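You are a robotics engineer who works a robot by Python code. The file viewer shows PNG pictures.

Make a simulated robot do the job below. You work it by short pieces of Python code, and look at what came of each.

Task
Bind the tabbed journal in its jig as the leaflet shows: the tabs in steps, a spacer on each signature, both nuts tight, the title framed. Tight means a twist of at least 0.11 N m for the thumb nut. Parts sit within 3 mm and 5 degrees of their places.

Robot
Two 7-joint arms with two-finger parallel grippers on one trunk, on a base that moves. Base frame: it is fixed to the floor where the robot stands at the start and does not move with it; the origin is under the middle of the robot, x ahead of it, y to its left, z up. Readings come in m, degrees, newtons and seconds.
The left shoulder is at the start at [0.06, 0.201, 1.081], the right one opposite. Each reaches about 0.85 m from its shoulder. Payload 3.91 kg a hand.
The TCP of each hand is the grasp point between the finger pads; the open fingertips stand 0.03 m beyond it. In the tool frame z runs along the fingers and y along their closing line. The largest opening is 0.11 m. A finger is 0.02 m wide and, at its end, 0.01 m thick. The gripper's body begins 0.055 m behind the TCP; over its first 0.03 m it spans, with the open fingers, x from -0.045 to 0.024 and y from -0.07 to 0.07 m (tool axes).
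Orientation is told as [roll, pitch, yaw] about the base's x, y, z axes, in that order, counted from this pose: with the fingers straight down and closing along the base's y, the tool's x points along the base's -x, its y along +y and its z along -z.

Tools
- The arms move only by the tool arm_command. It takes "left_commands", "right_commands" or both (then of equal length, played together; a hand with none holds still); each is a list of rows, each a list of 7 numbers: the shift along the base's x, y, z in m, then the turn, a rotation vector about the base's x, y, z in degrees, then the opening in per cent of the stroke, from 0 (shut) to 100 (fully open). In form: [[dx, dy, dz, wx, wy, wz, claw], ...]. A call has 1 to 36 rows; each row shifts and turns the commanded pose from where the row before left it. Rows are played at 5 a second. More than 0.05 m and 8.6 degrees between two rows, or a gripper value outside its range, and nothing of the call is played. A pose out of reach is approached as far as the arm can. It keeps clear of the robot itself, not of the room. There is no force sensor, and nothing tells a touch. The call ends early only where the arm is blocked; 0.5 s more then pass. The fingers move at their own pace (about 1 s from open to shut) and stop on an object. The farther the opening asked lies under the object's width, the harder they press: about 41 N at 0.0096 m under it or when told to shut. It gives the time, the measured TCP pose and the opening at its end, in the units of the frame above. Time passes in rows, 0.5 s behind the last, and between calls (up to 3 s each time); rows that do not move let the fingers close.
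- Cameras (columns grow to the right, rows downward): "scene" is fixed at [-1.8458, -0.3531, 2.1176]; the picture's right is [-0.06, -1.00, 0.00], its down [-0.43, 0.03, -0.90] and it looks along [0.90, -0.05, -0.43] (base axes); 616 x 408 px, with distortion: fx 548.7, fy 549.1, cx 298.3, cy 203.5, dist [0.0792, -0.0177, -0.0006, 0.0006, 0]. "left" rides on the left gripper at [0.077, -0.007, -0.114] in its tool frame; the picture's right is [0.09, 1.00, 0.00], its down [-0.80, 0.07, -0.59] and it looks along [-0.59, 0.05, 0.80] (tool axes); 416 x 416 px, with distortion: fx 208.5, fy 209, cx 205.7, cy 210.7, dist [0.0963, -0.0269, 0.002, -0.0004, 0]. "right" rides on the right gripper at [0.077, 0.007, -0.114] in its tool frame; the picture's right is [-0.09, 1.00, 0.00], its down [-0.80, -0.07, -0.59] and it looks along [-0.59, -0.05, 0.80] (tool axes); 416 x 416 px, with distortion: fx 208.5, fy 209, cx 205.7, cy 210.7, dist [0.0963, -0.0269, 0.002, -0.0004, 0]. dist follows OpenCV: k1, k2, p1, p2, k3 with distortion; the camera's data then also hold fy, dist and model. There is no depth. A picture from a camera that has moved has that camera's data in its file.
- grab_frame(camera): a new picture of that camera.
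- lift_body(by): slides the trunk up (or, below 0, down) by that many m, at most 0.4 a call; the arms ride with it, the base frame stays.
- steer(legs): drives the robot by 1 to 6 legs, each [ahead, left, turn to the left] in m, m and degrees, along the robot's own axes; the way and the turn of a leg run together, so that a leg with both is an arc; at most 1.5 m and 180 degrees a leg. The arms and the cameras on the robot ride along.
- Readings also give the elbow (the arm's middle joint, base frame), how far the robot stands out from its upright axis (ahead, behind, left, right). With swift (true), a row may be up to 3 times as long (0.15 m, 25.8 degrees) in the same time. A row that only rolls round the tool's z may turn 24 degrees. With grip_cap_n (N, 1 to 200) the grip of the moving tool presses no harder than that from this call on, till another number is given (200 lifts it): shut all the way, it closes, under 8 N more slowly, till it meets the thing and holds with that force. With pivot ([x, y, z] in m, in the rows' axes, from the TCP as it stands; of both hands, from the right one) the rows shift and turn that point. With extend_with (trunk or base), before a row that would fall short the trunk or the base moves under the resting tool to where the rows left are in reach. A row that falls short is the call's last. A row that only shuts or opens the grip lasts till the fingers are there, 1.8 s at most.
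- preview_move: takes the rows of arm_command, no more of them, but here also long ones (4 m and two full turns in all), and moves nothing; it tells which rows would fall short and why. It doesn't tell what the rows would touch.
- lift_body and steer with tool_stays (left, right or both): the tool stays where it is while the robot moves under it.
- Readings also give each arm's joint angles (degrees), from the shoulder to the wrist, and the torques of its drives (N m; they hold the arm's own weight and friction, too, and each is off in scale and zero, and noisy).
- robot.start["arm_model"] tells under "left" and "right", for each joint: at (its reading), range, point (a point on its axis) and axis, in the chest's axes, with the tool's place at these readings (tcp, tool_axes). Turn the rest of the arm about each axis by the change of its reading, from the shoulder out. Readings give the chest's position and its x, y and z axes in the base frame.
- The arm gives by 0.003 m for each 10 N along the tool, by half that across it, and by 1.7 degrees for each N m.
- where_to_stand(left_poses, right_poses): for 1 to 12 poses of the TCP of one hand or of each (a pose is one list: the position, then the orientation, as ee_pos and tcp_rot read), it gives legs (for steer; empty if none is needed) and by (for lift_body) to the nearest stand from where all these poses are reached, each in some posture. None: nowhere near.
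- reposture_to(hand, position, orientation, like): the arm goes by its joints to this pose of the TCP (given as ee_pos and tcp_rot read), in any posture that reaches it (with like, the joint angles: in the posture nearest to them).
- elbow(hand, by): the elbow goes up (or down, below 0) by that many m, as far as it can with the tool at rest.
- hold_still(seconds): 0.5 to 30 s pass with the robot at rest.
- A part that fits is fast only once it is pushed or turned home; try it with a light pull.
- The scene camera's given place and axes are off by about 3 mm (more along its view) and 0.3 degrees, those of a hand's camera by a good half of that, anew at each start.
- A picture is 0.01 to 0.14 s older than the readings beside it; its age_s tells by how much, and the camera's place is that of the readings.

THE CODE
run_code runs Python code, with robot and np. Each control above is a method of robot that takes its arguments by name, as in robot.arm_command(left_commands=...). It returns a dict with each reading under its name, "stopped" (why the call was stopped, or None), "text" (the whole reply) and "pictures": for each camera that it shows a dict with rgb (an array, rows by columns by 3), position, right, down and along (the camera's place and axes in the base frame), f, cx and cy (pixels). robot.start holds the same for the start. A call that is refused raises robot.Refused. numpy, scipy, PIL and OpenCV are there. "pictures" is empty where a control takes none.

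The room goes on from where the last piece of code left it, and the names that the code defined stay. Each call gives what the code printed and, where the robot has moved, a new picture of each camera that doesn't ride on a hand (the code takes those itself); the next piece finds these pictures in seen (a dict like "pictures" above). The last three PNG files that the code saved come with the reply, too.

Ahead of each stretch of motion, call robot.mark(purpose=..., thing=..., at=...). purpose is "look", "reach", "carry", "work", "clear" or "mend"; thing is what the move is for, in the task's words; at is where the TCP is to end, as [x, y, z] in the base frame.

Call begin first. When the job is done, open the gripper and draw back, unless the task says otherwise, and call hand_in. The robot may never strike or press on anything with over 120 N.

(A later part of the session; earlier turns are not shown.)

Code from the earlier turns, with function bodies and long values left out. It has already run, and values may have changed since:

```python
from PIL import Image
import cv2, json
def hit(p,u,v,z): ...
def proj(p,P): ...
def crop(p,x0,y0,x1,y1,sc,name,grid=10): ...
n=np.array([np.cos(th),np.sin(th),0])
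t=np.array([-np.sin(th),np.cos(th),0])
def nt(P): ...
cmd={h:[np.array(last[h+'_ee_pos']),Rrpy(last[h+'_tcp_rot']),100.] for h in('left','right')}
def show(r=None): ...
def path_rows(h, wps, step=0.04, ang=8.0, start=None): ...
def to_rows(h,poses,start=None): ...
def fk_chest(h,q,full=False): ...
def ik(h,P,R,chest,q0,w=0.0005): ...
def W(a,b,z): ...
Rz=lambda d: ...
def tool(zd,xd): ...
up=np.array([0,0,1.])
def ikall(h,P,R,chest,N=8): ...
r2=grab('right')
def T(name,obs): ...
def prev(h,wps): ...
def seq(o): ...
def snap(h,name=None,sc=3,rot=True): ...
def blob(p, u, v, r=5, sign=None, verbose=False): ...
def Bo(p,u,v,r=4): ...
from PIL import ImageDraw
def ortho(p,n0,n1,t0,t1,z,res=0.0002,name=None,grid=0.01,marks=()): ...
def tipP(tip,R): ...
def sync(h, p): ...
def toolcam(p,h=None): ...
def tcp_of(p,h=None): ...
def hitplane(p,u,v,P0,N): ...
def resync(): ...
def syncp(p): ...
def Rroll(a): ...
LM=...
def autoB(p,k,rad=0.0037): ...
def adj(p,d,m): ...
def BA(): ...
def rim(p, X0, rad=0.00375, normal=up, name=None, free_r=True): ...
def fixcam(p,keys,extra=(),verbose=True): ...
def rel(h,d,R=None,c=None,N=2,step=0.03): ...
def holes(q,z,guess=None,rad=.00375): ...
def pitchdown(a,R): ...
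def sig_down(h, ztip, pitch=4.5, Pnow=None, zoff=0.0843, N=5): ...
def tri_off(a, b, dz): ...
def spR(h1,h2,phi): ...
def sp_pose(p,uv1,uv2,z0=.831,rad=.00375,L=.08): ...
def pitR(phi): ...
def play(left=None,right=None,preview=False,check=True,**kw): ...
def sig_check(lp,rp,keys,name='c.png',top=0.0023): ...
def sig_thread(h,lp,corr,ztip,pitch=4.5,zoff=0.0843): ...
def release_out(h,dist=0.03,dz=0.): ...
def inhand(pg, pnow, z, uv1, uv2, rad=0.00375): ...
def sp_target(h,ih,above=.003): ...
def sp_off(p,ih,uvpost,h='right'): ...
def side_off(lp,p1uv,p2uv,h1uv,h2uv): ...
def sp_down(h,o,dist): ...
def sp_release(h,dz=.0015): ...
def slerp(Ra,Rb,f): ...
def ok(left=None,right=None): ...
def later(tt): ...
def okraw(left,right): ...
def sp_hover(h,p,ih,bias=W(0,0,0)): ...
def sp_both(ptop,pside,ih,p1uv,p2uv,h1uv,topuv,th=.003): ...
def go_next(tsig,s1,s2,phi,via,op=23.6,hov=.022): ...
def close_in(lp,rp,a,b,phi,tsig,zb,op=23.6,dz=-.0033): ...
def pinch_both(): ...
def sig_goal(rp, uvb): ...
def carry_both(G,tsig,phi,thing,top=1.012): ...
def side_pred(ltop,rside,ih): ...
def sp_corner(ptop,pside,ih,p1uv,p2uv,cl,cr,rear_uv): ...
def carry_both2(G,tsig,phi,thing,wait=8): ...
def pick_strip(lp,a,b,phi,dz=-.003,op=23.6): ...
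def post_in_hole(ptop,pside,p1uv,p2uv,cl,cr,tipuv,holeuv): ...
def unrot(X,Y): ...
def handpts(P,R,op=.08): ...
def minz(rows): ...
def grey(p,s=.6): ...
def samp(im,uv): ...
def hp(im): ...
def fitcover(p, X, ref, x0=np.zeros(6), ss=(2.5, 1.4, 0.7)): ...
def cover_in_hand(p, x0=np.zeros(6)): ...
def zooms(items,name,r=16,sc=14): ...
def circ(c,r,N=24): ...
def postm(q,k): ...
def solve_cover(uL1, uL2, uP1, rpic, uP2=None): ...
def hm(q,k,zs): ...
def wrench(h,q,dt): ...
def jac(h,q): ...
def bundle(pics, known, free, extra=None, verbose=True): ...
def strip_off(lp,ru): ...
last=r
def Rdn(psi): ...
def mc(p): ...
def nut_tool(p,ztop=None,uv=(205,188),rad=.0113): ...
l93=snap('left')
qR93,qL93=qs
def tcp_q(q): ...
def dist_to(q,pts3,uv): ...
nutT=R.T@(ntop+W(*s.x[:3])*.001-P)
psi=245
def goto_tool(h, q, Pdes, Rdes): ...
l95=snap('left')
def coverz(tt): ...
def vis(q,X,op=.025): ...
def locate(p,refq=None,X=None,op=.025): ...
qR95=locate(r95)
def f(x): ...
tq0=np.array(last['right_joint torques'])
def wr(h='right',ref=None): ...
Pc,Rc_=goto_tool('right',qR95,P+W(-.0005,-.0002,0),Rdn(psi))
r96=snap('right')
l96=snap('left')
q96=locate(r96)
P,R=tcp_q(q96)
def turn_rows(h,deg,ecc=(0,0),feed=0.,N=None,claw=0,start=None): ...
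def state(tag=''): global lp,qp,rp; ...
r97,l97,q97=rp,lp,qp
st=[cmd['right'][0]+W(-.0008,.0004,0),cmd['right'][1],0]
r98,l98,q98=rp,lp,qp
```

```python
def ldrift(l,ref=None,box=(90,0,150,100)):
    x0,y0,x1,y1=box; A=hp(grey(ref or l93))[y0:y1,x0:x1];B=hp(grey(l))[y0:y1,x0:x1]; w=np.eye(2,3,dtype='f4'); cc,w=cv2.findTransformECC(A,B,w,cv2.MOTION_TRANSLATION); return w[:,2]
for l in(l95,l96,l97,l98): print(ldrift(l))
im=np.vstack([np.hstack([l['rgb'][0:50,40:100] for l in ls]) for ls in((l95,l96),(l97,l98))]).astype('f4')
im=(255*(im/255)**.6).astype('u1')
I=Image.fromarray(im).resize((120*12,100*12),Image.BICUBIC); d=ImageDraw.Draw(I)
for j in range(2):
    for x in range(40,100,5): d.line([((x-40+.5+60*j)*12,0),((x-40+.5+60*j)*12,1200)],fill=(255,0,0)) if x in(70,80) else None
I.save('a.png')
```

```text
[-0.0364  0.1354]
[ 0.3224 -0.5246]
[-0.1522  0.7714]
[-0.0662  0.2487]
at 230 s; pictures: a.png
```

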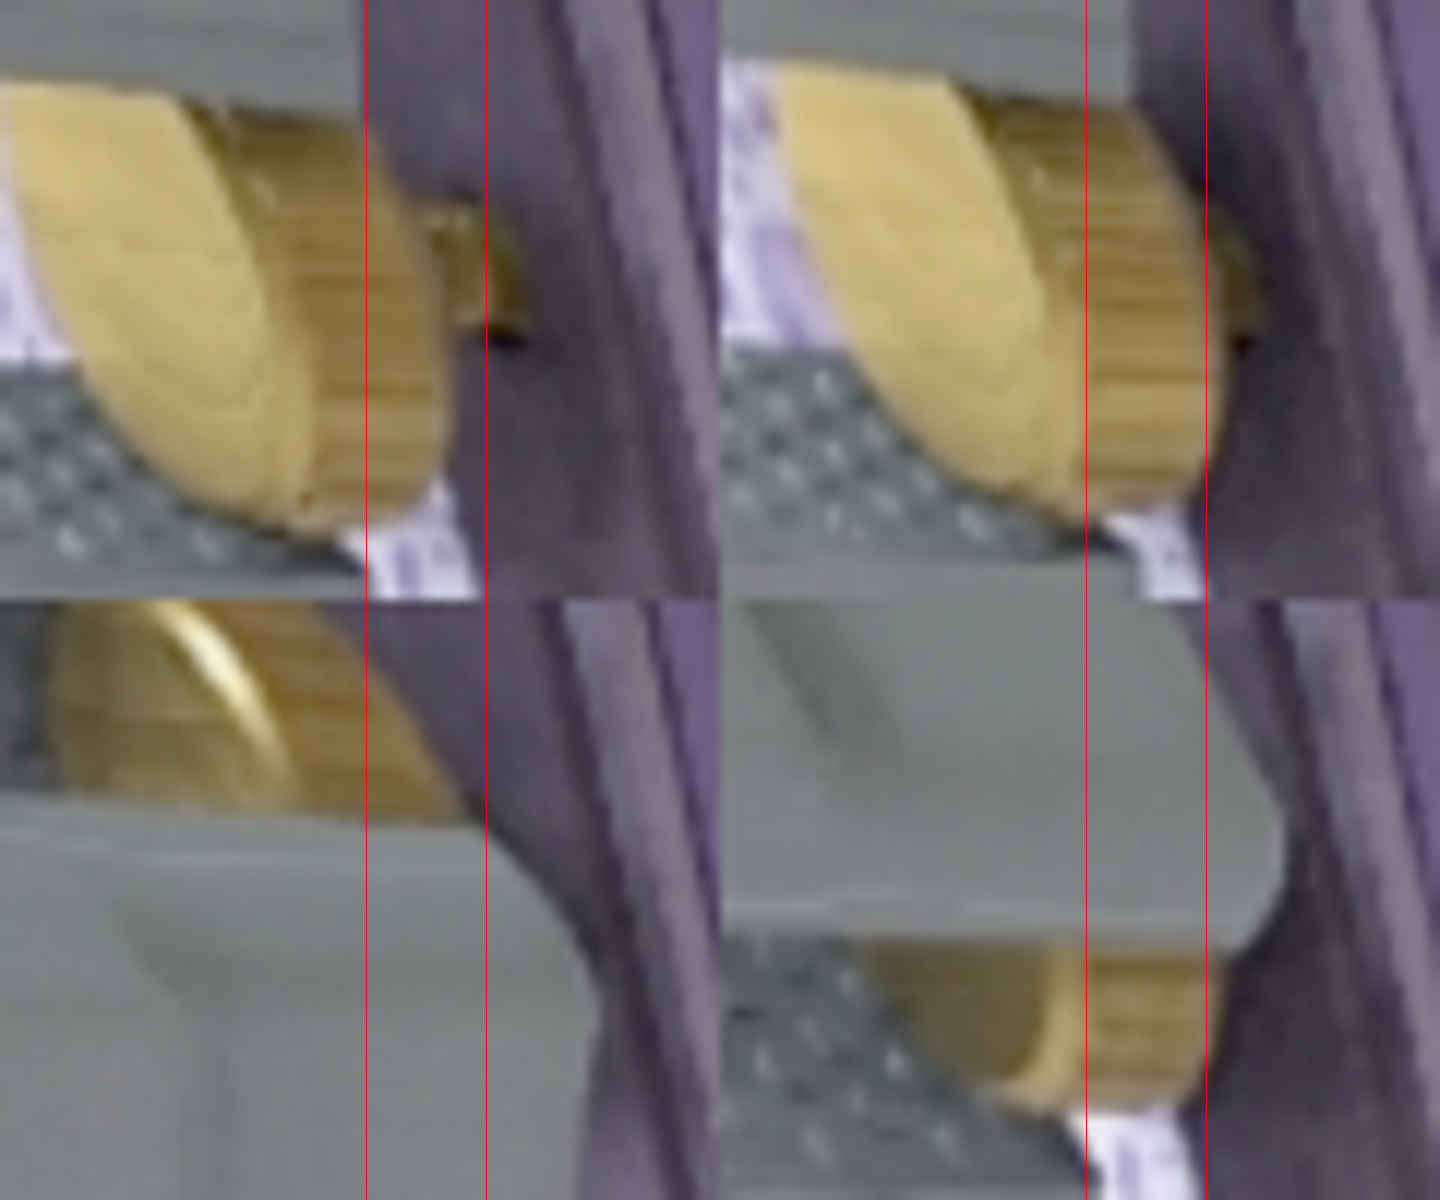

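```python
GD={'right':[([57.6,78.8,24.4,131.5,-43.1,-88.7,33.0],[-3.27,-11.42,3.87,3.45,-0.9,-0.63,0.1]),
([11.2,54.1,15.8,70.3,-38.0,61.8,18.3],[-6.0,-17.45,3.36,-4.18,-0.01,-0.03,0.13]),
([11.1,56.4,14.9,70.1,-38.9,59.8,18.6],[-6.34,-17.25,3.23,-3.96,-0.02,-0.03,0.12]),
([-8.3,60.2,16.7,62.9,-36.1,69.3,33.9],[-6.48,-17.88,3.38,-4.77,0.06,0.06,0.06]),
([12.6,51.9,27.6,72.0,-24.6,61.9,17.0],[-6.2,-16.45,4.42,-4.27,0.36,-0.06,0.09]),
([23.8,62.4,42.1,69.0,-61.5,71.7,-142.1],[-6.32,-17.82,5.21,-2.66,0.0,-0.07,0.11]),
([24.3,63.7,41.0,70.1,-62.3,69.4,-141.0],[-6.29,-16.86,4.86,-2.75,-0.03,-0.08,0.1]),
([3.3,58.5,53.8,107.0,-65.1,70.3,-145.6],[-4.44,-13.35,5.61,-2.47,0.1,0.07,0.07]),
([2.6,62.1,54.9,103.5,-67.7,73.0,-160.7],[-5.09,-13.83,5.58,-2.13,-0.07,-0.08,0.12])]}
def greg(h,q):
    P,R,pts,axs=fk_chest(h,np.array(q,float),True); g=np.array([0,0,9.81]); cols=[]
    for X_,nj in((pts[3],3),(pts[5],5),(P-.14*R[:,2],7)):
        cols.append([axs[j]@np.cross(X_-pts[j],g) if j<nj else 0 for j in range(7)])
    for ax in(2,0): cols.append([axs[j]@np.cross(R[:,ax]*.1,g) for j in range(7)])
    return np.c_[np.array(cols).T,np.eye(7)]
SIG=np.array([.25,.3,.2,.15,.05,.05,.04]); GP={}
def gfit(h):
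    A=np.vstack([greg(h,q)/SIG[:,None] for q,_ in GD[h]]); b=np.concatenate([np.array(x)/SIG for _,x in GD[h]])
    A=np.vstack([A,np.c_[np.zeros((7,5)),np.diag(1/(2*SIG))]]); b=np.r_[b,np.zeros(7)]
    GP[h]=np.linalg.lstsq(A,b,rcond=None)[0]; print(GP[h].round(2),'rms',np.sqrt(((A@GP[h]-b)**2).mean()).round(2))
gfit('right')
def force(h='right',q=None,tq=None,tz=.03):
    q=np.array(last[h+'_joint angles'] if q is None else q); tq=np.array(last[h+'_joint torques'] if tq is None else tq)
    dt=tq-greg(h,q)@GP[h]; J=jac(h,q); r=-up*tz; Jf=J[:,:3]+np.cross(J[:,3:],r)
    A=np.vstack([np.c_[Jf,J[:,3:]]/SIG[:,None],np.c_[np.zeros((2,3)),np.eye(3)[:2]/.15]]); x=np.linalg.lstsq(A,np.r_[-dt/SIG,0,0],rcond=None)[0]
    print('F',nt(x[:3]).round(1),'M',nt(x[3:]).round(2),'dt',dt.round(2)); return x[:3],x[3:]
force(q=[3.0,62.2,54.6,104.4,-68.5,71.8,-160.2],tq=[-4.05,-12.32,4.49,-2.43,-0.29,-0.12,0.03])
force(q=[-5.3,54.8,41.8,103.9,-58.3,62.5,-65.5],tq=[-2.51,-13.07,1.9,-2.6,-0.34,1.23,0.12]); force()
for k in('r1','r2','r0'):
    p=globals()[k]; print(k,nt(np.array(p['position'])),nt(np.array(p['along'])))
Image.fromarray(np.rot90(r2['rgb'],2)).resize((1248,1248),Image.BICUBIC).save('a.png')
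```

```text
[ 2.64 -0.67  2.72 -0.63  0.02 -0.12 -0.3   0.21  0.08  0.02 -0.01  0.09] rms 0.83
F [-1.9 -0.1  4.3] M [-0.04 -0.15 -0.06] dt [ 0.96  1.21 -1.1  -0.24 -0.29 -0.08 -0.06]
F [-1.9  5.3  2.9] M [ 0.03 -0.24  0.05] dt [ 2.29  0.33 -2.89  0.29 -0.33  1.24  0.03]
F [1.1 3.1 0.5] M [-0.05 -0.02  0.05] dt [ 0.66  0.12 -1.32  1.06  0.04  0.71  0.04]
r1 [ 0.472  -0.3925  1.2566] [ 0.589  -0.0549 -0.8063]
r2 [ 0.5547 -0.6639  1.0666] [ 0.8647 -0.4737 -0.1676]
r0 [ 0.368  -0.2371  1.2557] [ 0.5772  0.1399 -0.8045]
at 230 s; pictures: a.png
```

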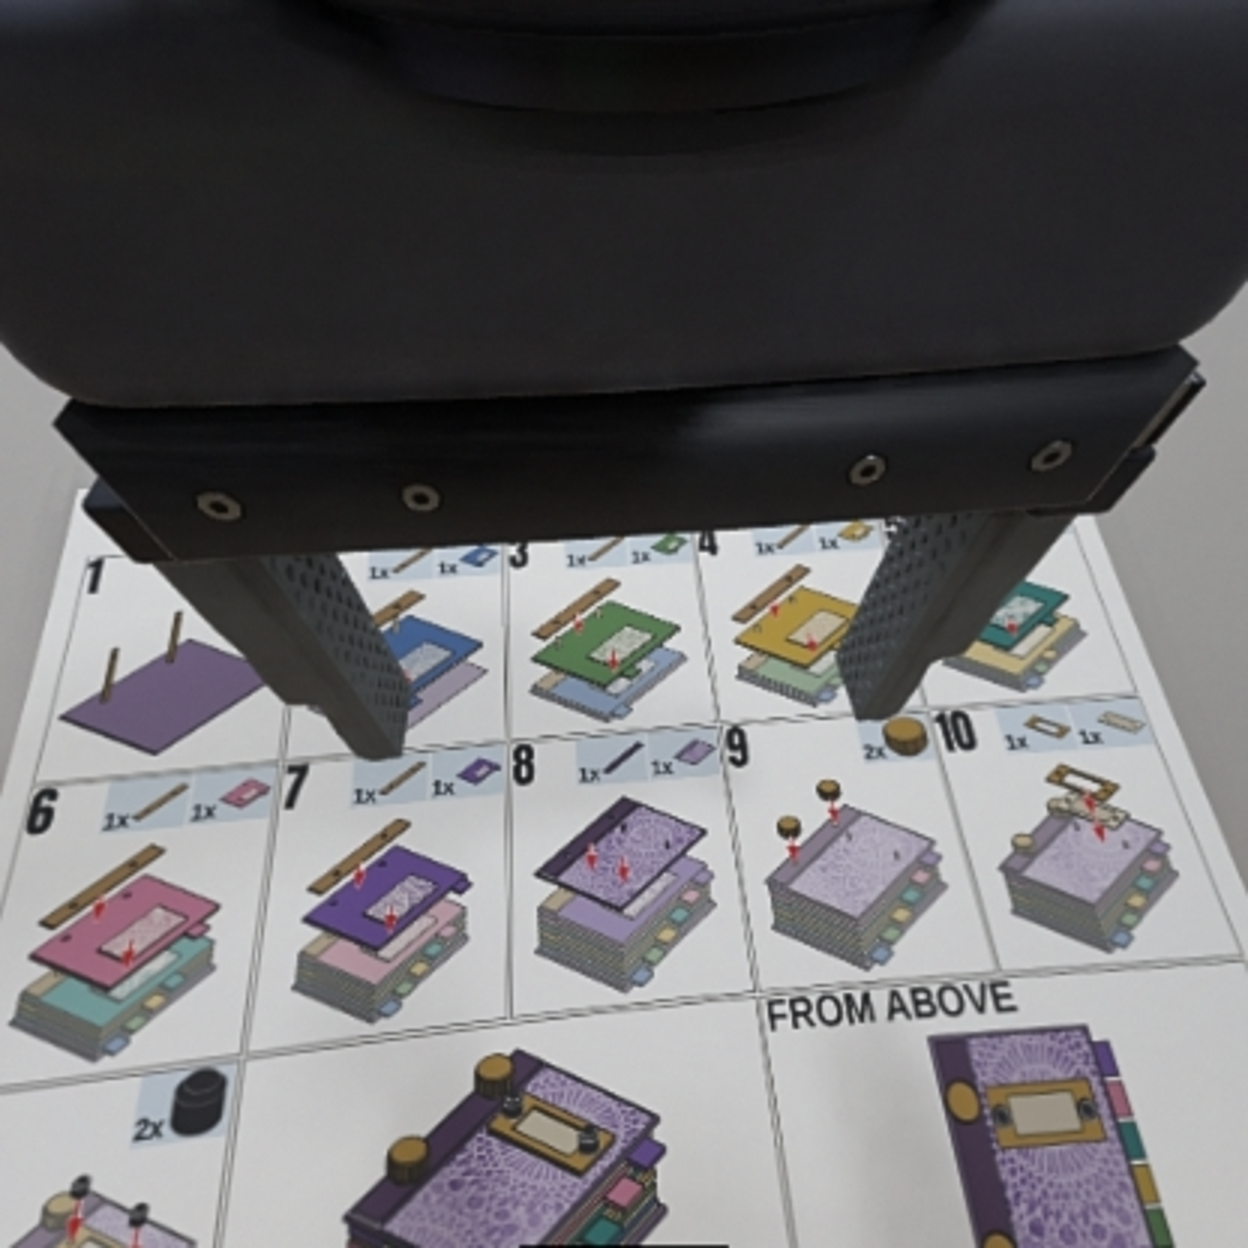

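```python
P0=cmd['right'][0]+W(.0002,.0005,-.002); st=[P0,cmd['right'][1],0]
play(right=[tuple(st)]+turn_rows('right',125,(.0018,0),.0006,start=st))
def state(tag=''):
    global rp,lp,qp
    force(); rp=snap('right'); lp=snap('left')
    try:
        qp=locate(rp,X=CP4); P,R=tcp_q(qp); print('tcp',nt(P),nt(R[:,2]),'nut top by rigid',nt(P+R@nutT))
    except Exception as e: print('no fix',e)
NN,TT=np.meshgrid(np.arange(.566,.712,.0008),np.arange(-.115,-.036,.0008),indexing='ij')
CP4=NN.reshape(-1,1)*n+TT.reshape(-1,1)*t+coverz(TT.reshape(-1,1))*up
for P_ in(LM['pinL'],LM['pinR']): CP4=CP4[np.linalg.norm((CP4-P_)[:,:2],axis=1)>.009]
state(); r99,l99=rp,lp
zooms([(lp,64,26),(rp,205,180)],'a.png',r=26,sc=14); crop(rp,0,0,416,250,3,'b.png',grid=20); print(ldrift(lp))
```

```text
t 233.1 stopped None
left [ 0.6796 -0.0878  0.9384] [-30.1, -4.6, -16.2] open 0.0438 err mm [0.3 0.6 1.1] deg [ -6.78 101.85  32.98] 
   q [60.3, 65.9, 80.9, 106.1, 115.5, -64.9, -139.9] tq [-3.65, -14.56, 6.98, -0.78, 0.35, 0.43, 0.08]
right [ 0.5597 -0.2144  0.9245] [0.2, 0.5, -108.7] open 0.0229 err mm [0.3 1.8 3.5] deg [ -9.19 -17.39 -18.52] 
   q [-42.2, 46.1, -9.6, 104.3, -13.8, 41.9, 135.8] tq [-3.6, -10.49, 0.59, -2.86, 0.09, 0.21, 0.11]
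F [0.5 0.6 4.3] M [ 0.02 -0.07  0.03] dt [ 0.36  1.96 -0.63  1.2   0.06  0.25  0.02]
fit [  3.52   2.15  -0.08   7.23 -13.76   3.5 ] corr 0.885
tcp [ 0.5992 -0.0219  0.9235] [-0.0061 -0.0042 -1.    ] nut top by rigid [ 0.5995 -0.02    0.9037]
[-0.0892  0.1767]
at 233 s; pictures: scene, a.png, b.png
```

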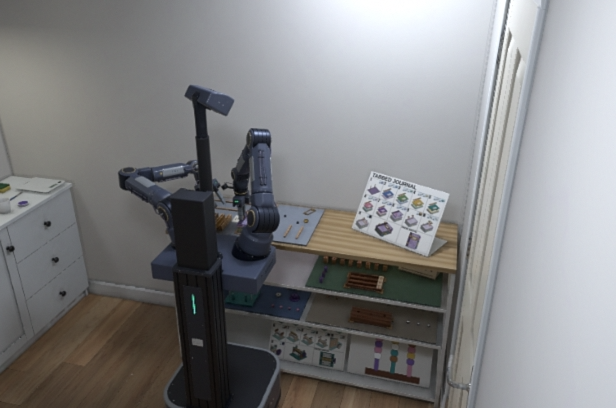

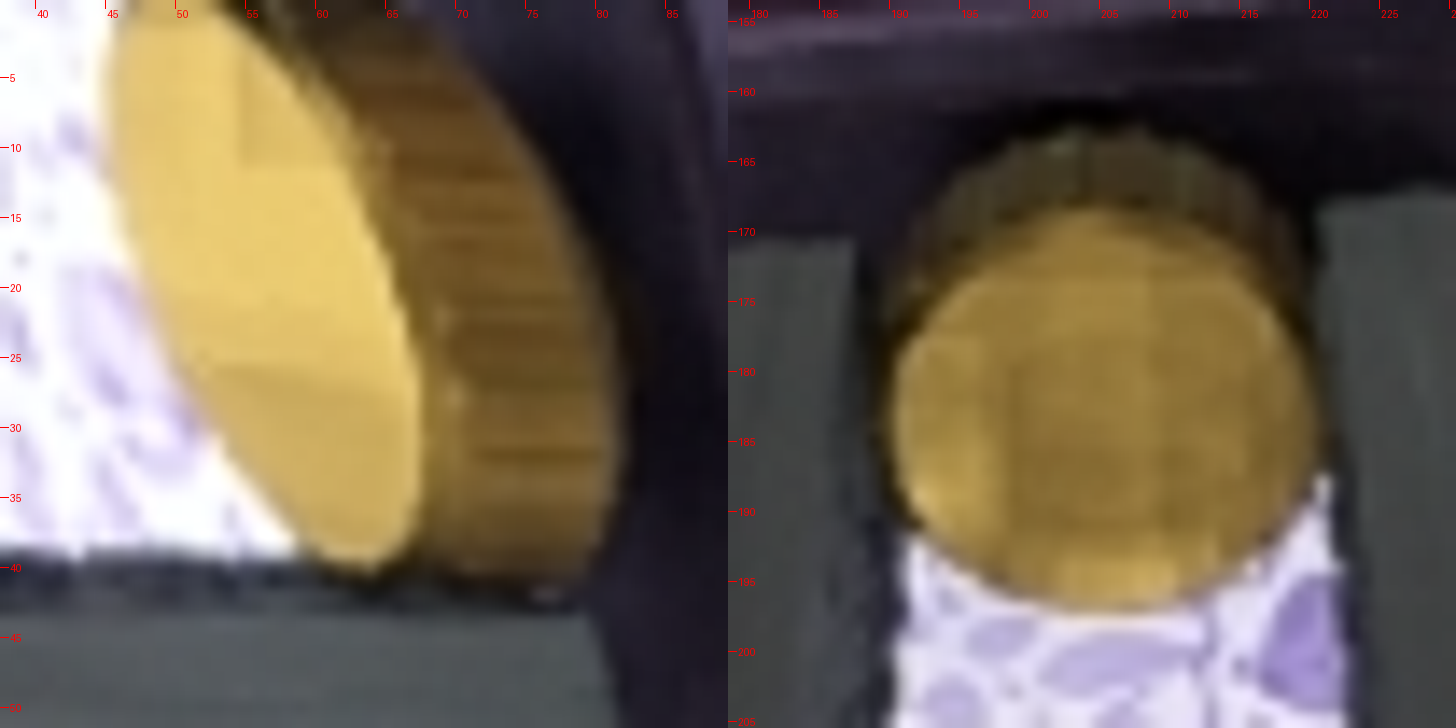

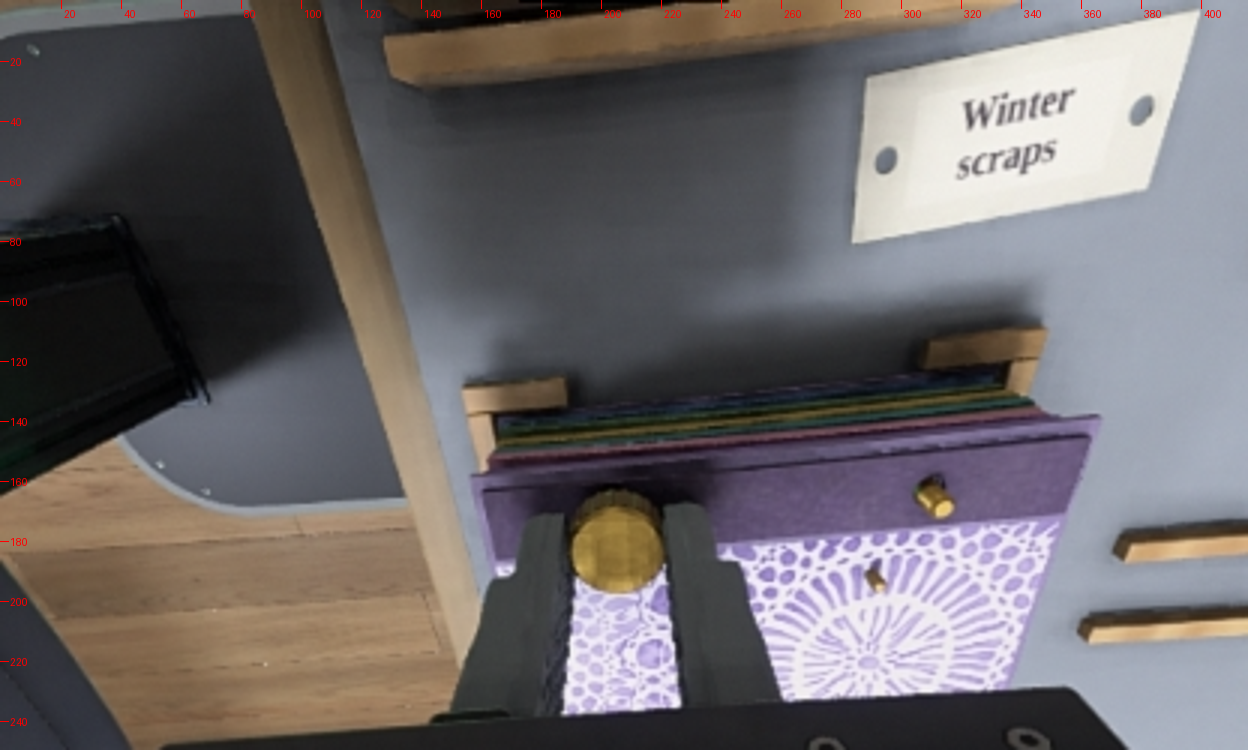

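```python
rows=turn_rows('right',25,(.0018,0),.0001); P,R,_=rows[-1]
rows+=[(P+up*.0015,R,0),(P+up*.003,R,0)]
play(right=rows); state(); print(ldrift(lp)); l100=lp
zooms([(l99,64,26),(lp,64,26)],'a.png',r=26,sc=14)
```

```text
t 234.4 stopped None
left [ 0.6798 -0.0879  0.9384] [-30.1, -4.6, -16.2] open 0.0438 err mm [0.5 0.5 1.1] deg [ -6.78 101.85  32.98] 
   q [60.3, 65.9, 81.0, 106.1, 115.6, -64.9, -139.9] tq [-3.58, -14.71, 7.19, -0.96, 0.38, 0.4, 0.14]
right [ 0.5588 -0.215   0.9249] [0.1, 0.6, -133.5] open 0.0229 err mm [0.1 0.8 1. ] deg [-15.51 -11.87 -18.33] 
   q [-46.5, 46.6, -15.2, 104.5, -7.8, 41.3, 155.8] tq [-3.3, -13.3, 0.56, -4.54, -0.09, 0.36, 0.04]
F [-0.1  1.5 -3.8] M [ 0.   -0.23 -0.04] dt [ 0.56 -0.99 -0.22 -0.44 -0.11  0.41 -0.05]
fit [ 0.2   1.82 -1.    4.68 -2.55 -1.17] corr 0.959
tcp [ 0.5978 -0.0221  0.9231] [ 0.0041  0.0033 -1.    ] nut top by rigid [ 0.5991 -0.0205  0.9033]
[-0.4654  0.2493]
at 234 s; pictures: scene, a.png
```

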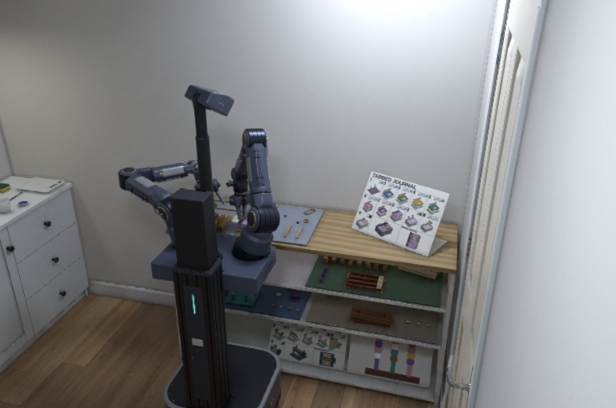

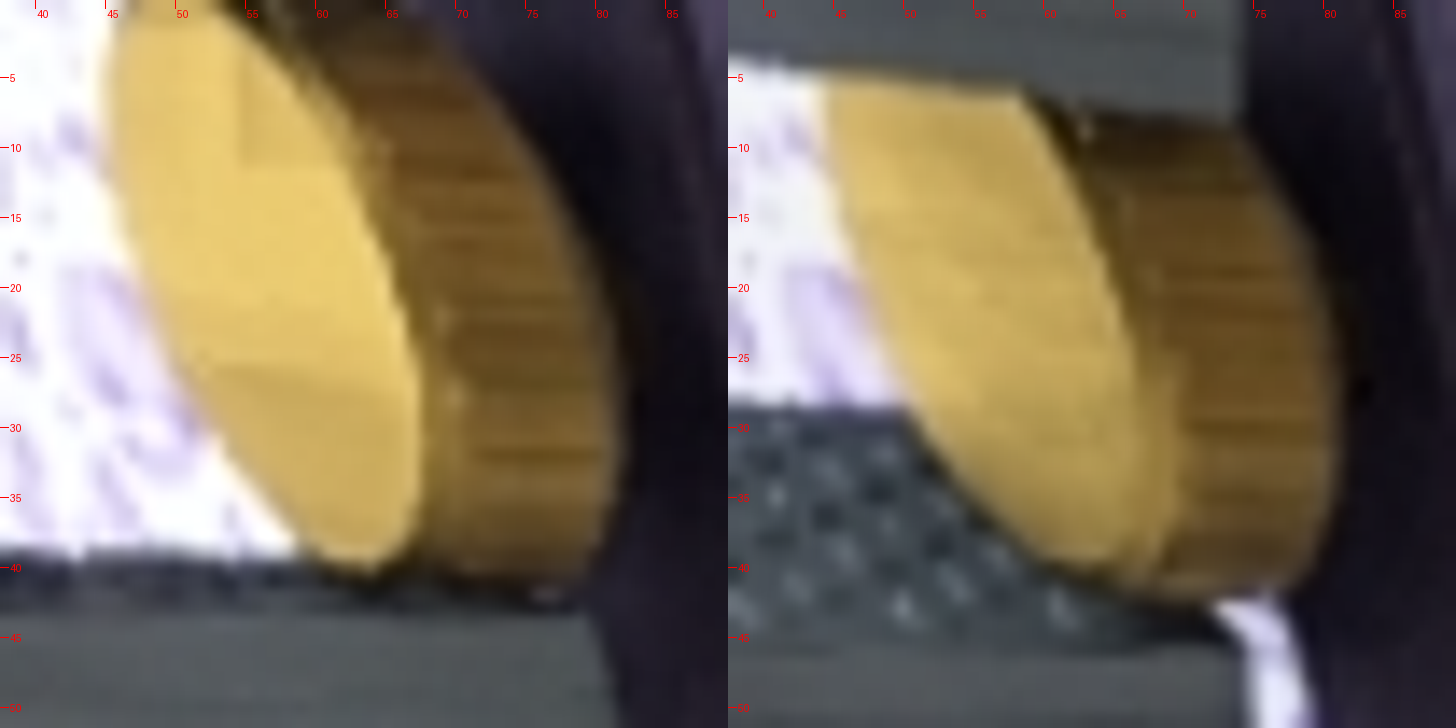

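```python
P,R,_=cmd['right']; A=P+R@np.array([.0018,0,0])-up*.0014
def spin_rows(P0,R,deg,dz,claw,step=24.):
    N=int(np.ceil(abs(deg)/step-1e-6)); return [(P0+up*dz*i/N,Rz(-deg*i/N)@R,claw) for i in range(1,N+1)]
rows=[(P,R,31)]+spin_rows(A,R,-360,.0023,31)
play(right=rows,swift=True); force()
r101=snap('right'); l101=snap('left'); q101=locate(r101,op=.034); P,R=tcp_q(q101); print('tcp',nt(P),nt(R[:,2]))
c,r_=rim(q101,W(.5998,-.0203,.9033),.0113); print('nut',nt(c),r_,'tool mm',R.T@(c-P)*1000,ldrift(l101))
zooms([(l101,64,26),(r101,205,183)],'a.png',r=28,sc=14)
```

```text
t 238.5 stopped None
left [ 0.6796 -0.088   0.9384] [-30.1, -4.7, -16.3] open 0.0438 err mm [0.3 0.4 1.1] deg [ -6.74 101.77  32.87] 
   q [60.4, 65.8, 81.1, 106.2, 115.6, -64.9, -139.9] tq [-3.69, -14.23, 6.84, -0.97, 0.37, 0.41, 0.08]
right [ 0.5598 -0.2138  0.9275] [-0.1, 0.4, -133.1] open 0.0338 err mm [-0.1  0.7  2.7] deg [-15.52 -11.65 -17.9 ] 
   q [3.0, 62.1, 54.8, 103.8, -67.8, 72.1, -161.2] tq [-5.16, -13.09, 5.75, -2.11, 0.07, -0.09, 0.11]
F [ 0.3 -0.5  0.3] M [0.05 0.01 0.01] dt [-0.14  0.48  0.14  0.11  0.07 -0.05  0.02]
fit [-0.03  0.92 -0.94 -2.   -2.97  0.09] corr 0.957
tcp [ 0.5989 -0.0214  0.9261] [-0.0026  0.0077 -1.    ]
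nut [ 0.5998 -0.0196  0.9033] 11.423072332775577 tool mm [ 1.903   0.2474 22.8586] [-0.0011 -0.1611]
at 239 s; pictures: scene, a.png
```

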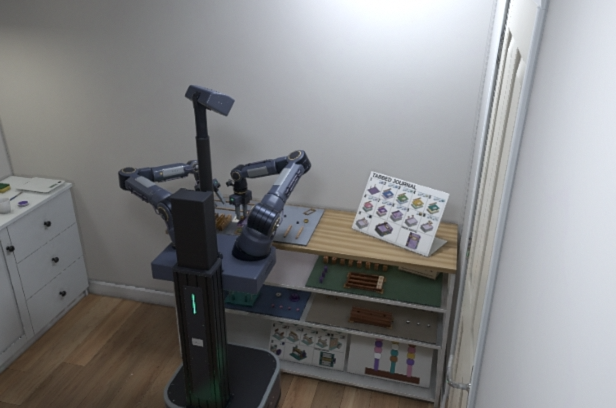

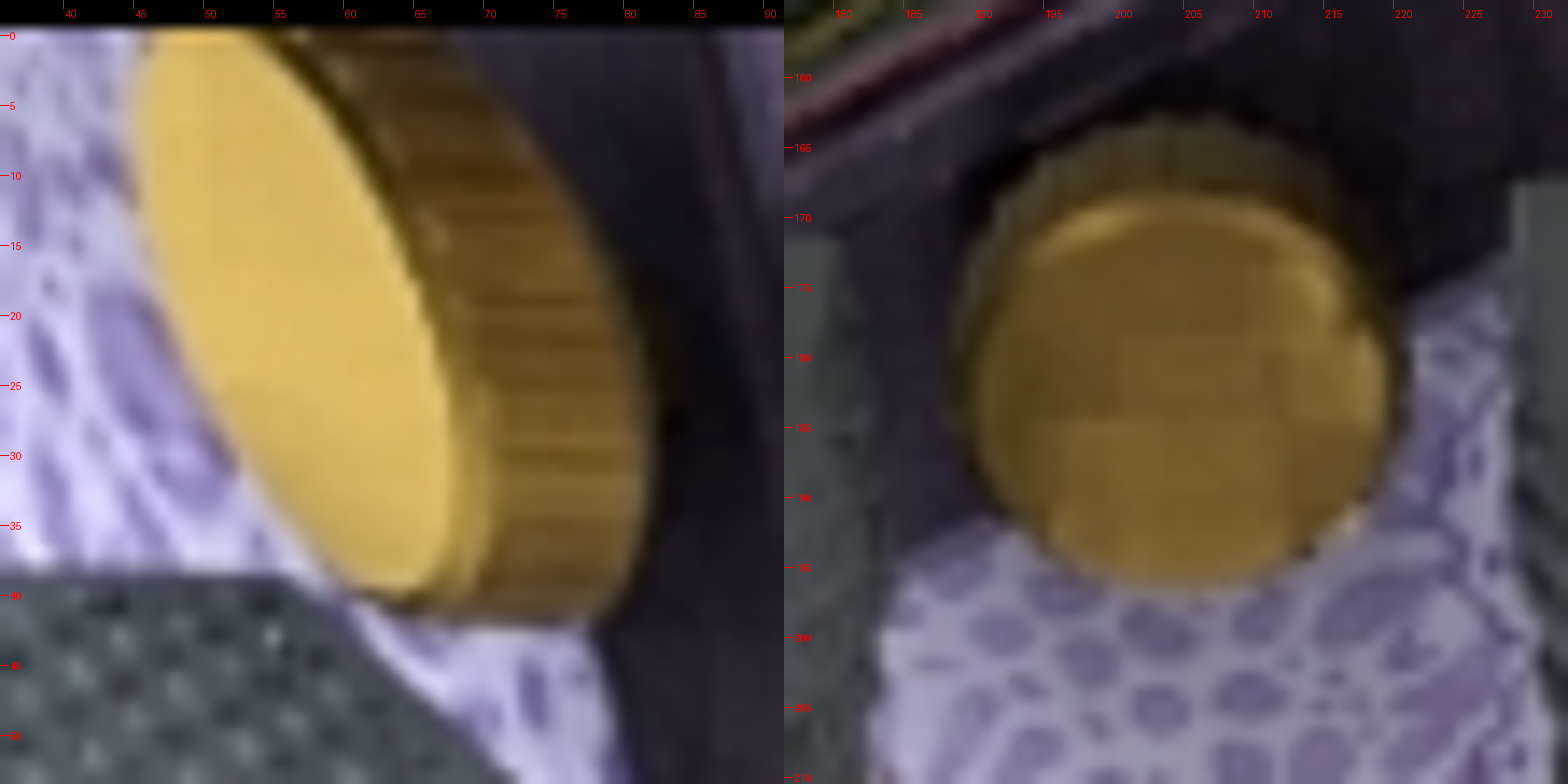

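```python
P,R,_=cmd['right']; A=P+R@np.array([.0008,0,0])-up*.002
play(right=[(A,R,31),(A,R,0)]+spin_rows(A,R,360,-.0015,0),swift=True,grip_cap_n=12)
def nut_left(l,post='p1',z0=.903,rad=.0113,ref=None):
    q=dict(qL93); q['rgb']=l['rgb']; d=ldrift(l); q['cx']=qL93['cx']+d[0]; q['cy']=qL93['cy']+d[1]; return q
def nut_z(l,post='p1',z0=.903,sector=(20,140)):
    # height of the nut's top from the near edge of its top face in the left camera
    d=ldrift(l); im=l['rgb'].astype('f4'); a=np.radians(np.linspace(0,360,90,endpoint=False)); dirs=np.outer(np.cos(a),n)+np.outer(np.sin(a),t)
    zs=np.arange(z0-.004,z0+.002,.0001); sc=[]
    for z in zs:
        c=LM[post]*[1,1,0]+up*z
        A_=cv2.remap(im,*(proj(qL93,c+dirs*.0107)+d).astype('f4').T[:,:,None],cv2.INTER_CUBIC)[:,0]; B_=cv2.remap(im,*(proj(qL93,c+dirs*.0121)+d).astype('f4').T[:,:,None],cv2.INTER_CUBIC)[:,0]
        sc.append(np.sqrt(np.linalg.norm(A_-B_,axis=1)).mean())
    return zs[int(np.argmax(sc))].round(4)
state(); l102=lp; print([nut_z(l,z0=.904) for l in(l96,l99,l100,l101,l102)])
zooms([(lp,64,26),(rp,205,183)],'a.png',r=28,sc=14)
```

```text
t 243.4 stopped None
left [ 0.6796 -0.0879  0.9385] [-30.1, -4.6, -16.3] open 0.0438 err mm [0.3 0.5 1.2] deg [ -6.69 101.85  32.91] 
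   q [60.3, 65.8, 81.0, 106.1, 115.6, -65.0, -139.9] tq [-3.7, -14.67, 6.86, -1.0, 0.3, 0.47, 0.07]
right [ 0.5606 -0.2124  0.9246] [0.1, 0.7, -133.7] open 0.0233 err mm [0.1 1.5 3.3] deg [-15.45 -11.9  -18.55] 
   q [-46.3, 46.8, -14.8, 104.1, -8.0, 41.3, 156.4] tq [-3.45, -11.79, 0.05, -3.75, -0.19, 0.05, 0.11]
F [-0.6  1.2  1.4] M [0.04 0.02 0.02] dt [ 0.43  0.6  -0.76  0.37 -0.21  0.1   0.02]
fit [ 0.08  1.99 -1.05 -3.12 -5.87 -1.47] corr 0.95
tcp [ 0.5989 -0.0203  0.923 ] [-0.0003  0.009  -1.    ] nut top by rigid [ 0.6001 -0.0186  0.9032]
[np.float64(0.9052), np.float64(0.9041), np.float64(0.9043), np.float64(0.9041), np.float64(0.9031)]
at 243 s; pictures: scene, a.png
```

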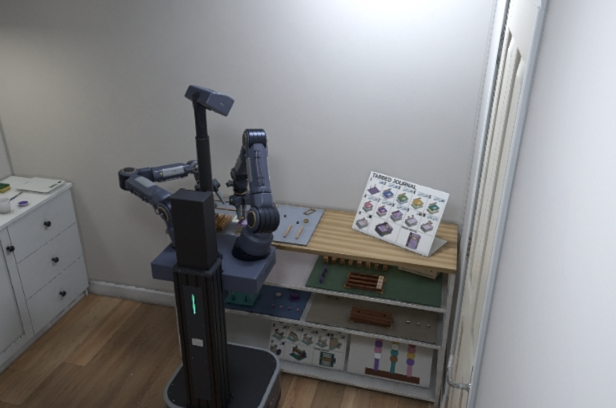

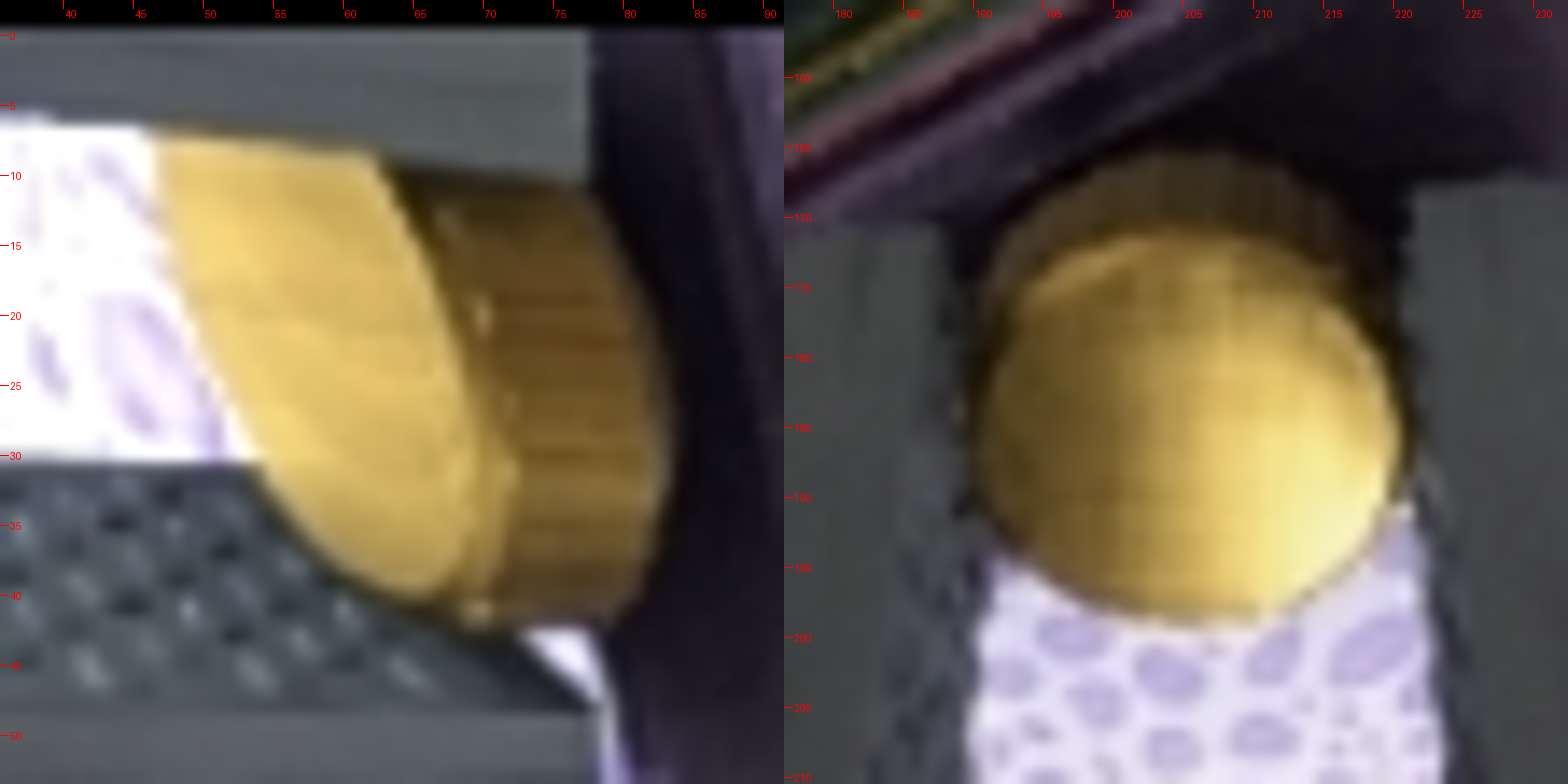

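```python
def cycle(deg=360,dz=-.001,cap=10,op=31,back=None):
    P,R,_=cmd['right']; b=spin_rows(P,R,-(back or deg),0,op); R1=b[-1][1]
    play(right=[(P,R,op)]+b+[(P,R1,0)]+spin_rows(P,R1,deg,dz,0),swift=True,grip_cap_n=cap,quiet=True)
    print('t',last['clock'],'q7',last['right_joint angles'][6],'tq7',last['right_joint torques'][6],'op',last['right_opening'],end=' '); return force()
zn=.9031
for i in range(4):
    F,M=cycle(); lp=snap('left'); z=nut_z(lp,z0=zn); print('nut z',z)
    stop=(zn-z<.0005) or last['right_joint torques'][6]>.2 or np.abs(F).max()>8; zn=z
    if stop: break
rp=snap('right'); zooms([(lp,68,26),(rp,205,183)],'a.png',r=28,sc=14)
```

```text
t 251.5 q7 156.3 tq7 0.03 op 0.0233 F [-1.  -0.5  1.1] M [ 0.1  -0.17 -0.07] dt [ 0.56  0.65  0.28 -0.28 -0.08 -0.03 -0.06]
nut z 0.9019
t 259.8 q7 156.6 tq7 0.24 op 0.0234 F [-0.8 -0.5  1.3] M [ 0.18 -0.2   0.16] dt [ 0.1   1.14 -0.44 -0.16  0.11  0.11  0.15]
nut z 0.9008
at 260 s; pictures: scene, a.png
```

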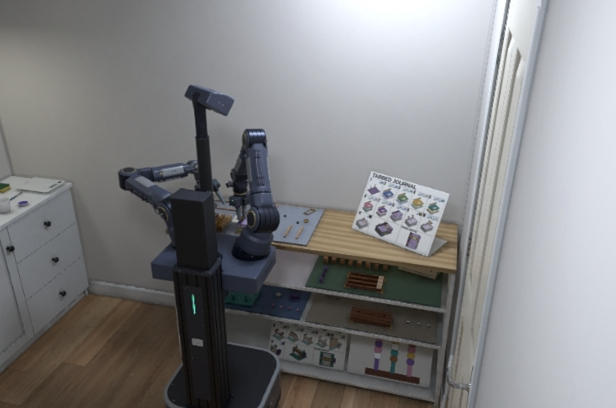

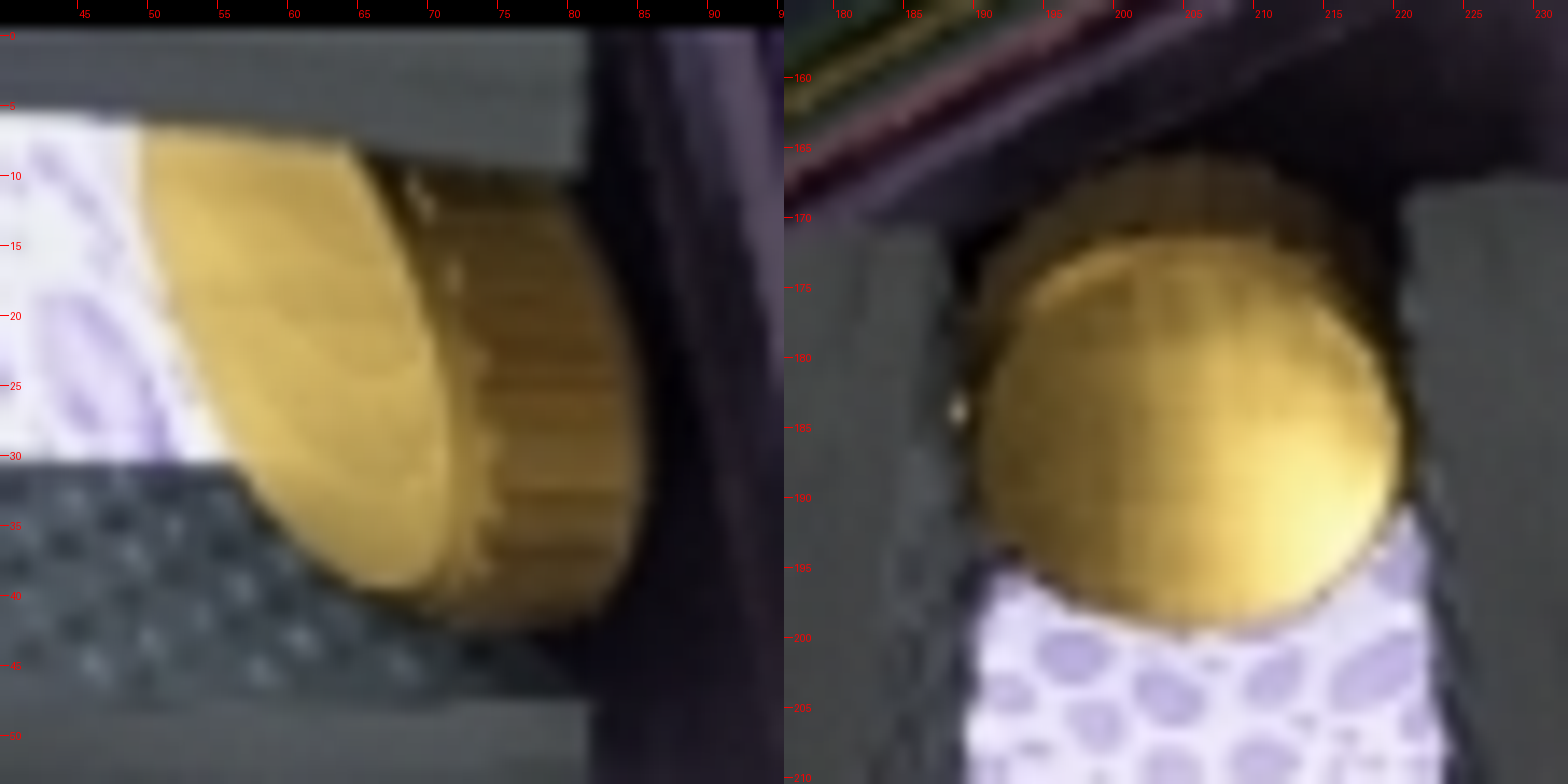

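```python
def tq7(h='right',k=4):
    global last
    v=[last[h+'_joint torques'][6]]
    for i in range(k):
        last=robot.hold_still(seconds=.5); v.append(last[h+'_joint torques'][6])
    print('tq7',v,'mean',np.mean(v).round(3)); return np.mean(v)
tq7(k=3)
im=np.hstack([p['rgb'][140:220,165:250] for p in(r101,rp)]).astype('f4'); im=(255*(im/255)**.5).astype('u1'); Image.fromarray(im).resize((170*8,80*8),Image.BICUBIC).save('a.png')
im=np.hstack([p['rgb'][0:60,40:130] for p in(l101,lp)]).astype('f4'); im=(255*(im/255)**.5).astype('u1'); Image.fromarray(im).resize((180*8,60*8),Image.BICUBIC).save('b.png')
```

```text
tq7 [0.24, 0.1, 0.1, 0.1] mean 0.135
at 261 s; pictures: scene, a.png, b.png
```

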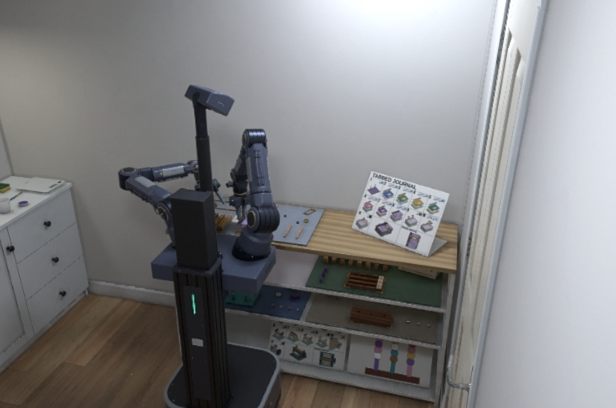

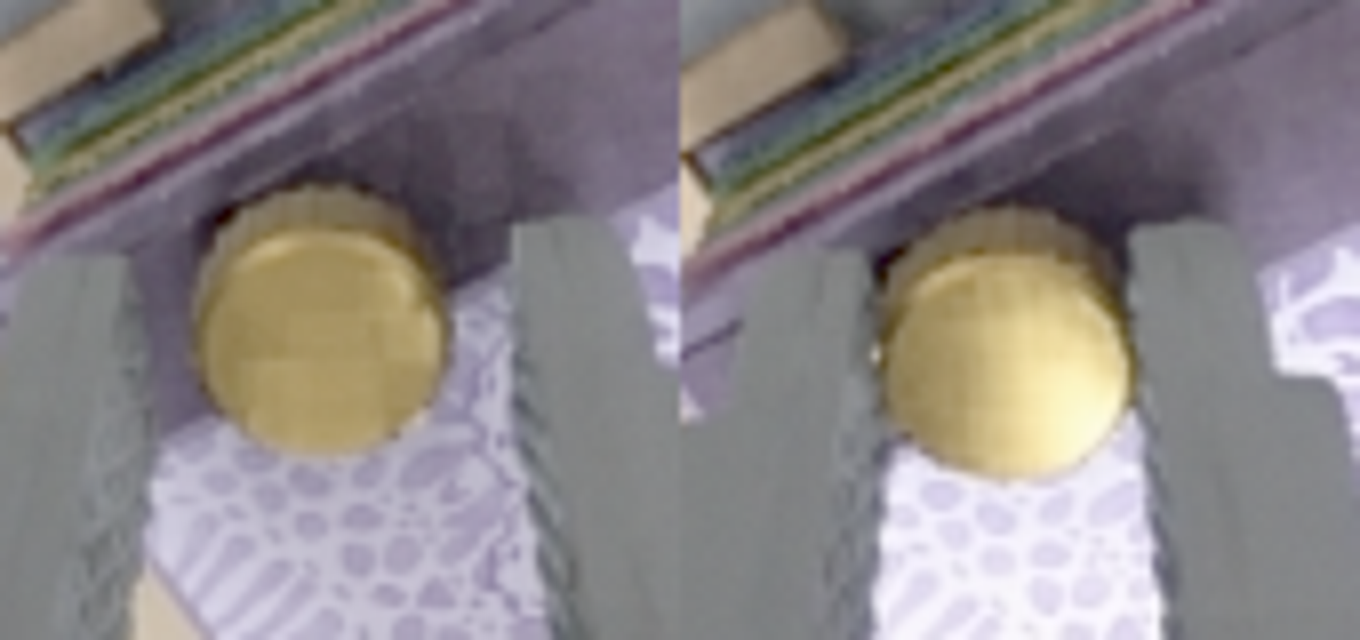

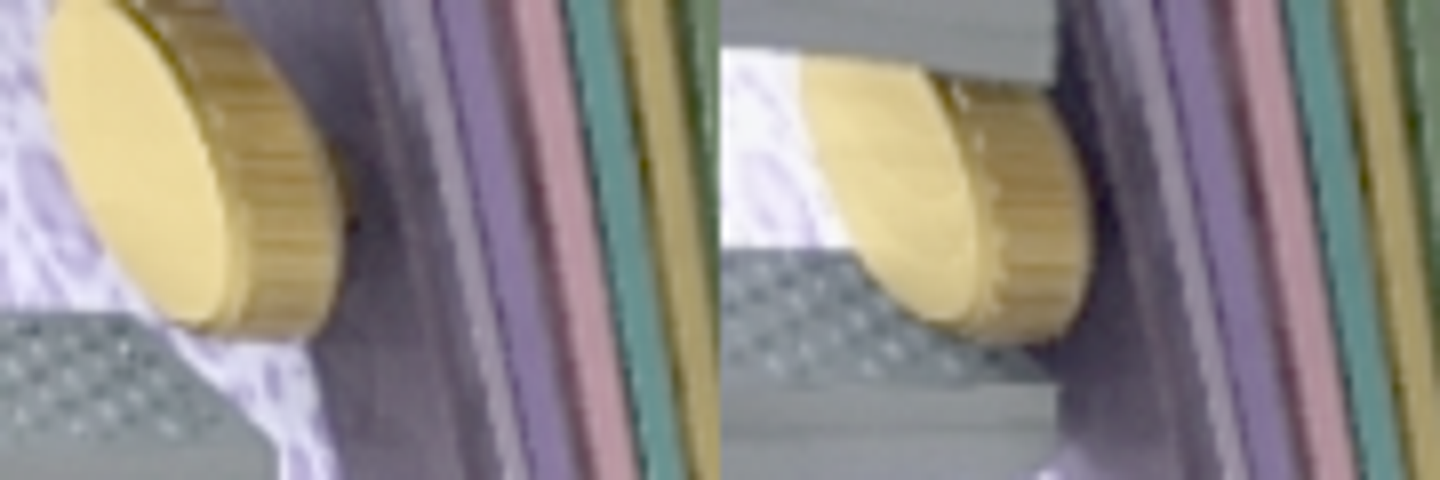

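```python
def stroke(deg,dz=None,step=24.):
    P,R,_=cmd['right']; play(right=spin_rows(P,R,deg,-deg/360*.001 if dz is None else dz,0,step),swift=True,quiet=True)
    print('t',last['clock'],'q7',last['right_joint angles'][6],'tq7',last['right_joint torques'][6],'op',last['right_opening'],end=' '); return force()
cycle(72,-.0002,back=360)
if last['right_joint torques'][6]<.17:
    stroke(288)
lp=snap('left'); z=nut_z(lp,z0=zn); print('nut z',z); zn=z
```

```text
t 267.2 q7 -90.8 tq7 0.18 op 0.0238 F [ 0.   1.2 -0.2] M [0.11 0.09 0.08] dt [ 0.03 -0.38 -0.65  0.09 -0.09  0.39  0.09]
nut z 0.8995
at 267 s; pictures: scene
```

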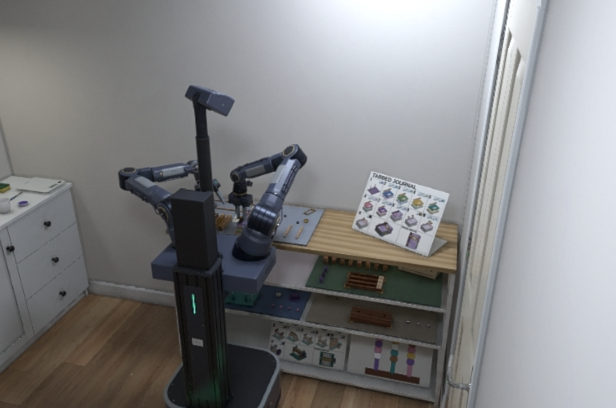

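```python
ra=snap('right'); la=snap('left')
P,R,_=cmd['right']
play(right=[(P,R,0)]*3+spin_rows(P,R,20,0,0,10),swift=True,grip_cap_n=16); force()
rb=snap('right'); lb=snap('left')
def knurl(p,c=None,name=None):
    # unrolled side of the nut, in the hand's frame
    q=mc(p); P,R=tcp_of(p); c,r=rim(q,hit(q,205,185.5,(P+R[:,2]*.021)[2]),.0113)
    a=np.radians(np.arange(-70,70,.5)); dirs=np.outer(np.cos(a),R[:,0])+np.outer(np.sin(a),R[:,1]); rows=[]
    for z in np.arange(-.002,.012,.00025):
        rows.append(cv2.remap(p['rgb'],*proj(q,c+dirs*.0124-up*z).astype('f4').T[:,:,None],cv2.INTER_CUBIC)[:,0])
    return np.array(rows)
def showk(ps,name='a.png'):
    ims=[knurl(p).astype('f4') for p in ps]; ims=[np.clip((i/np.percentile(i[16:40],97))**.8*230,0,255) for i in ims]
    im=np.vstack(ims).astype('u1'); Image.fromarray(im).resize((im.shape[1]*4,im.shape[0]*4),Image.BICUBIC).save(name)
showk([ra,rb]); zooms([(la,68,26),(lb,68,26)],'b.png',r=28,sc=14)
```

```text
t 268.6 stopped None
left [ 0.6797 -0.0878  0.9383] [-30.1, -4.6, -16.2] open 0.0438 err mm [0.4 0.6 1. ] deg [ -6.78 101.85  32.98] 
   q [60.3, 65.8, 81.1, 106.1, 115.7, -65.0, -139.9] tq [-3.88, -14.6, 6.91, -1.19, 0.34, 0.44, 0.1]
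right [ 0.561  -0.2108  0.9199] [0.0, 0.3, 134.8] open 0.0231 err mm [0.5 3.1 0.8] deg [-11.11  16.07 -17.98] 
   q [-4.4, 56.2, 42.9, 103.9, -60.3, 63.2, -72.7] tq [-4.84, -13.64, 4.25, -3.22, 0.05, 0.61, 0.29]
F [-0.5  1.3 -1.5] M [ 0.28 -0.15  0.21] dt [ 0.01 -0.15 -0.65 -0.46  0.06  0.62  0.2 ]
at 269 s; pictures: scene, a.png, b.png
```

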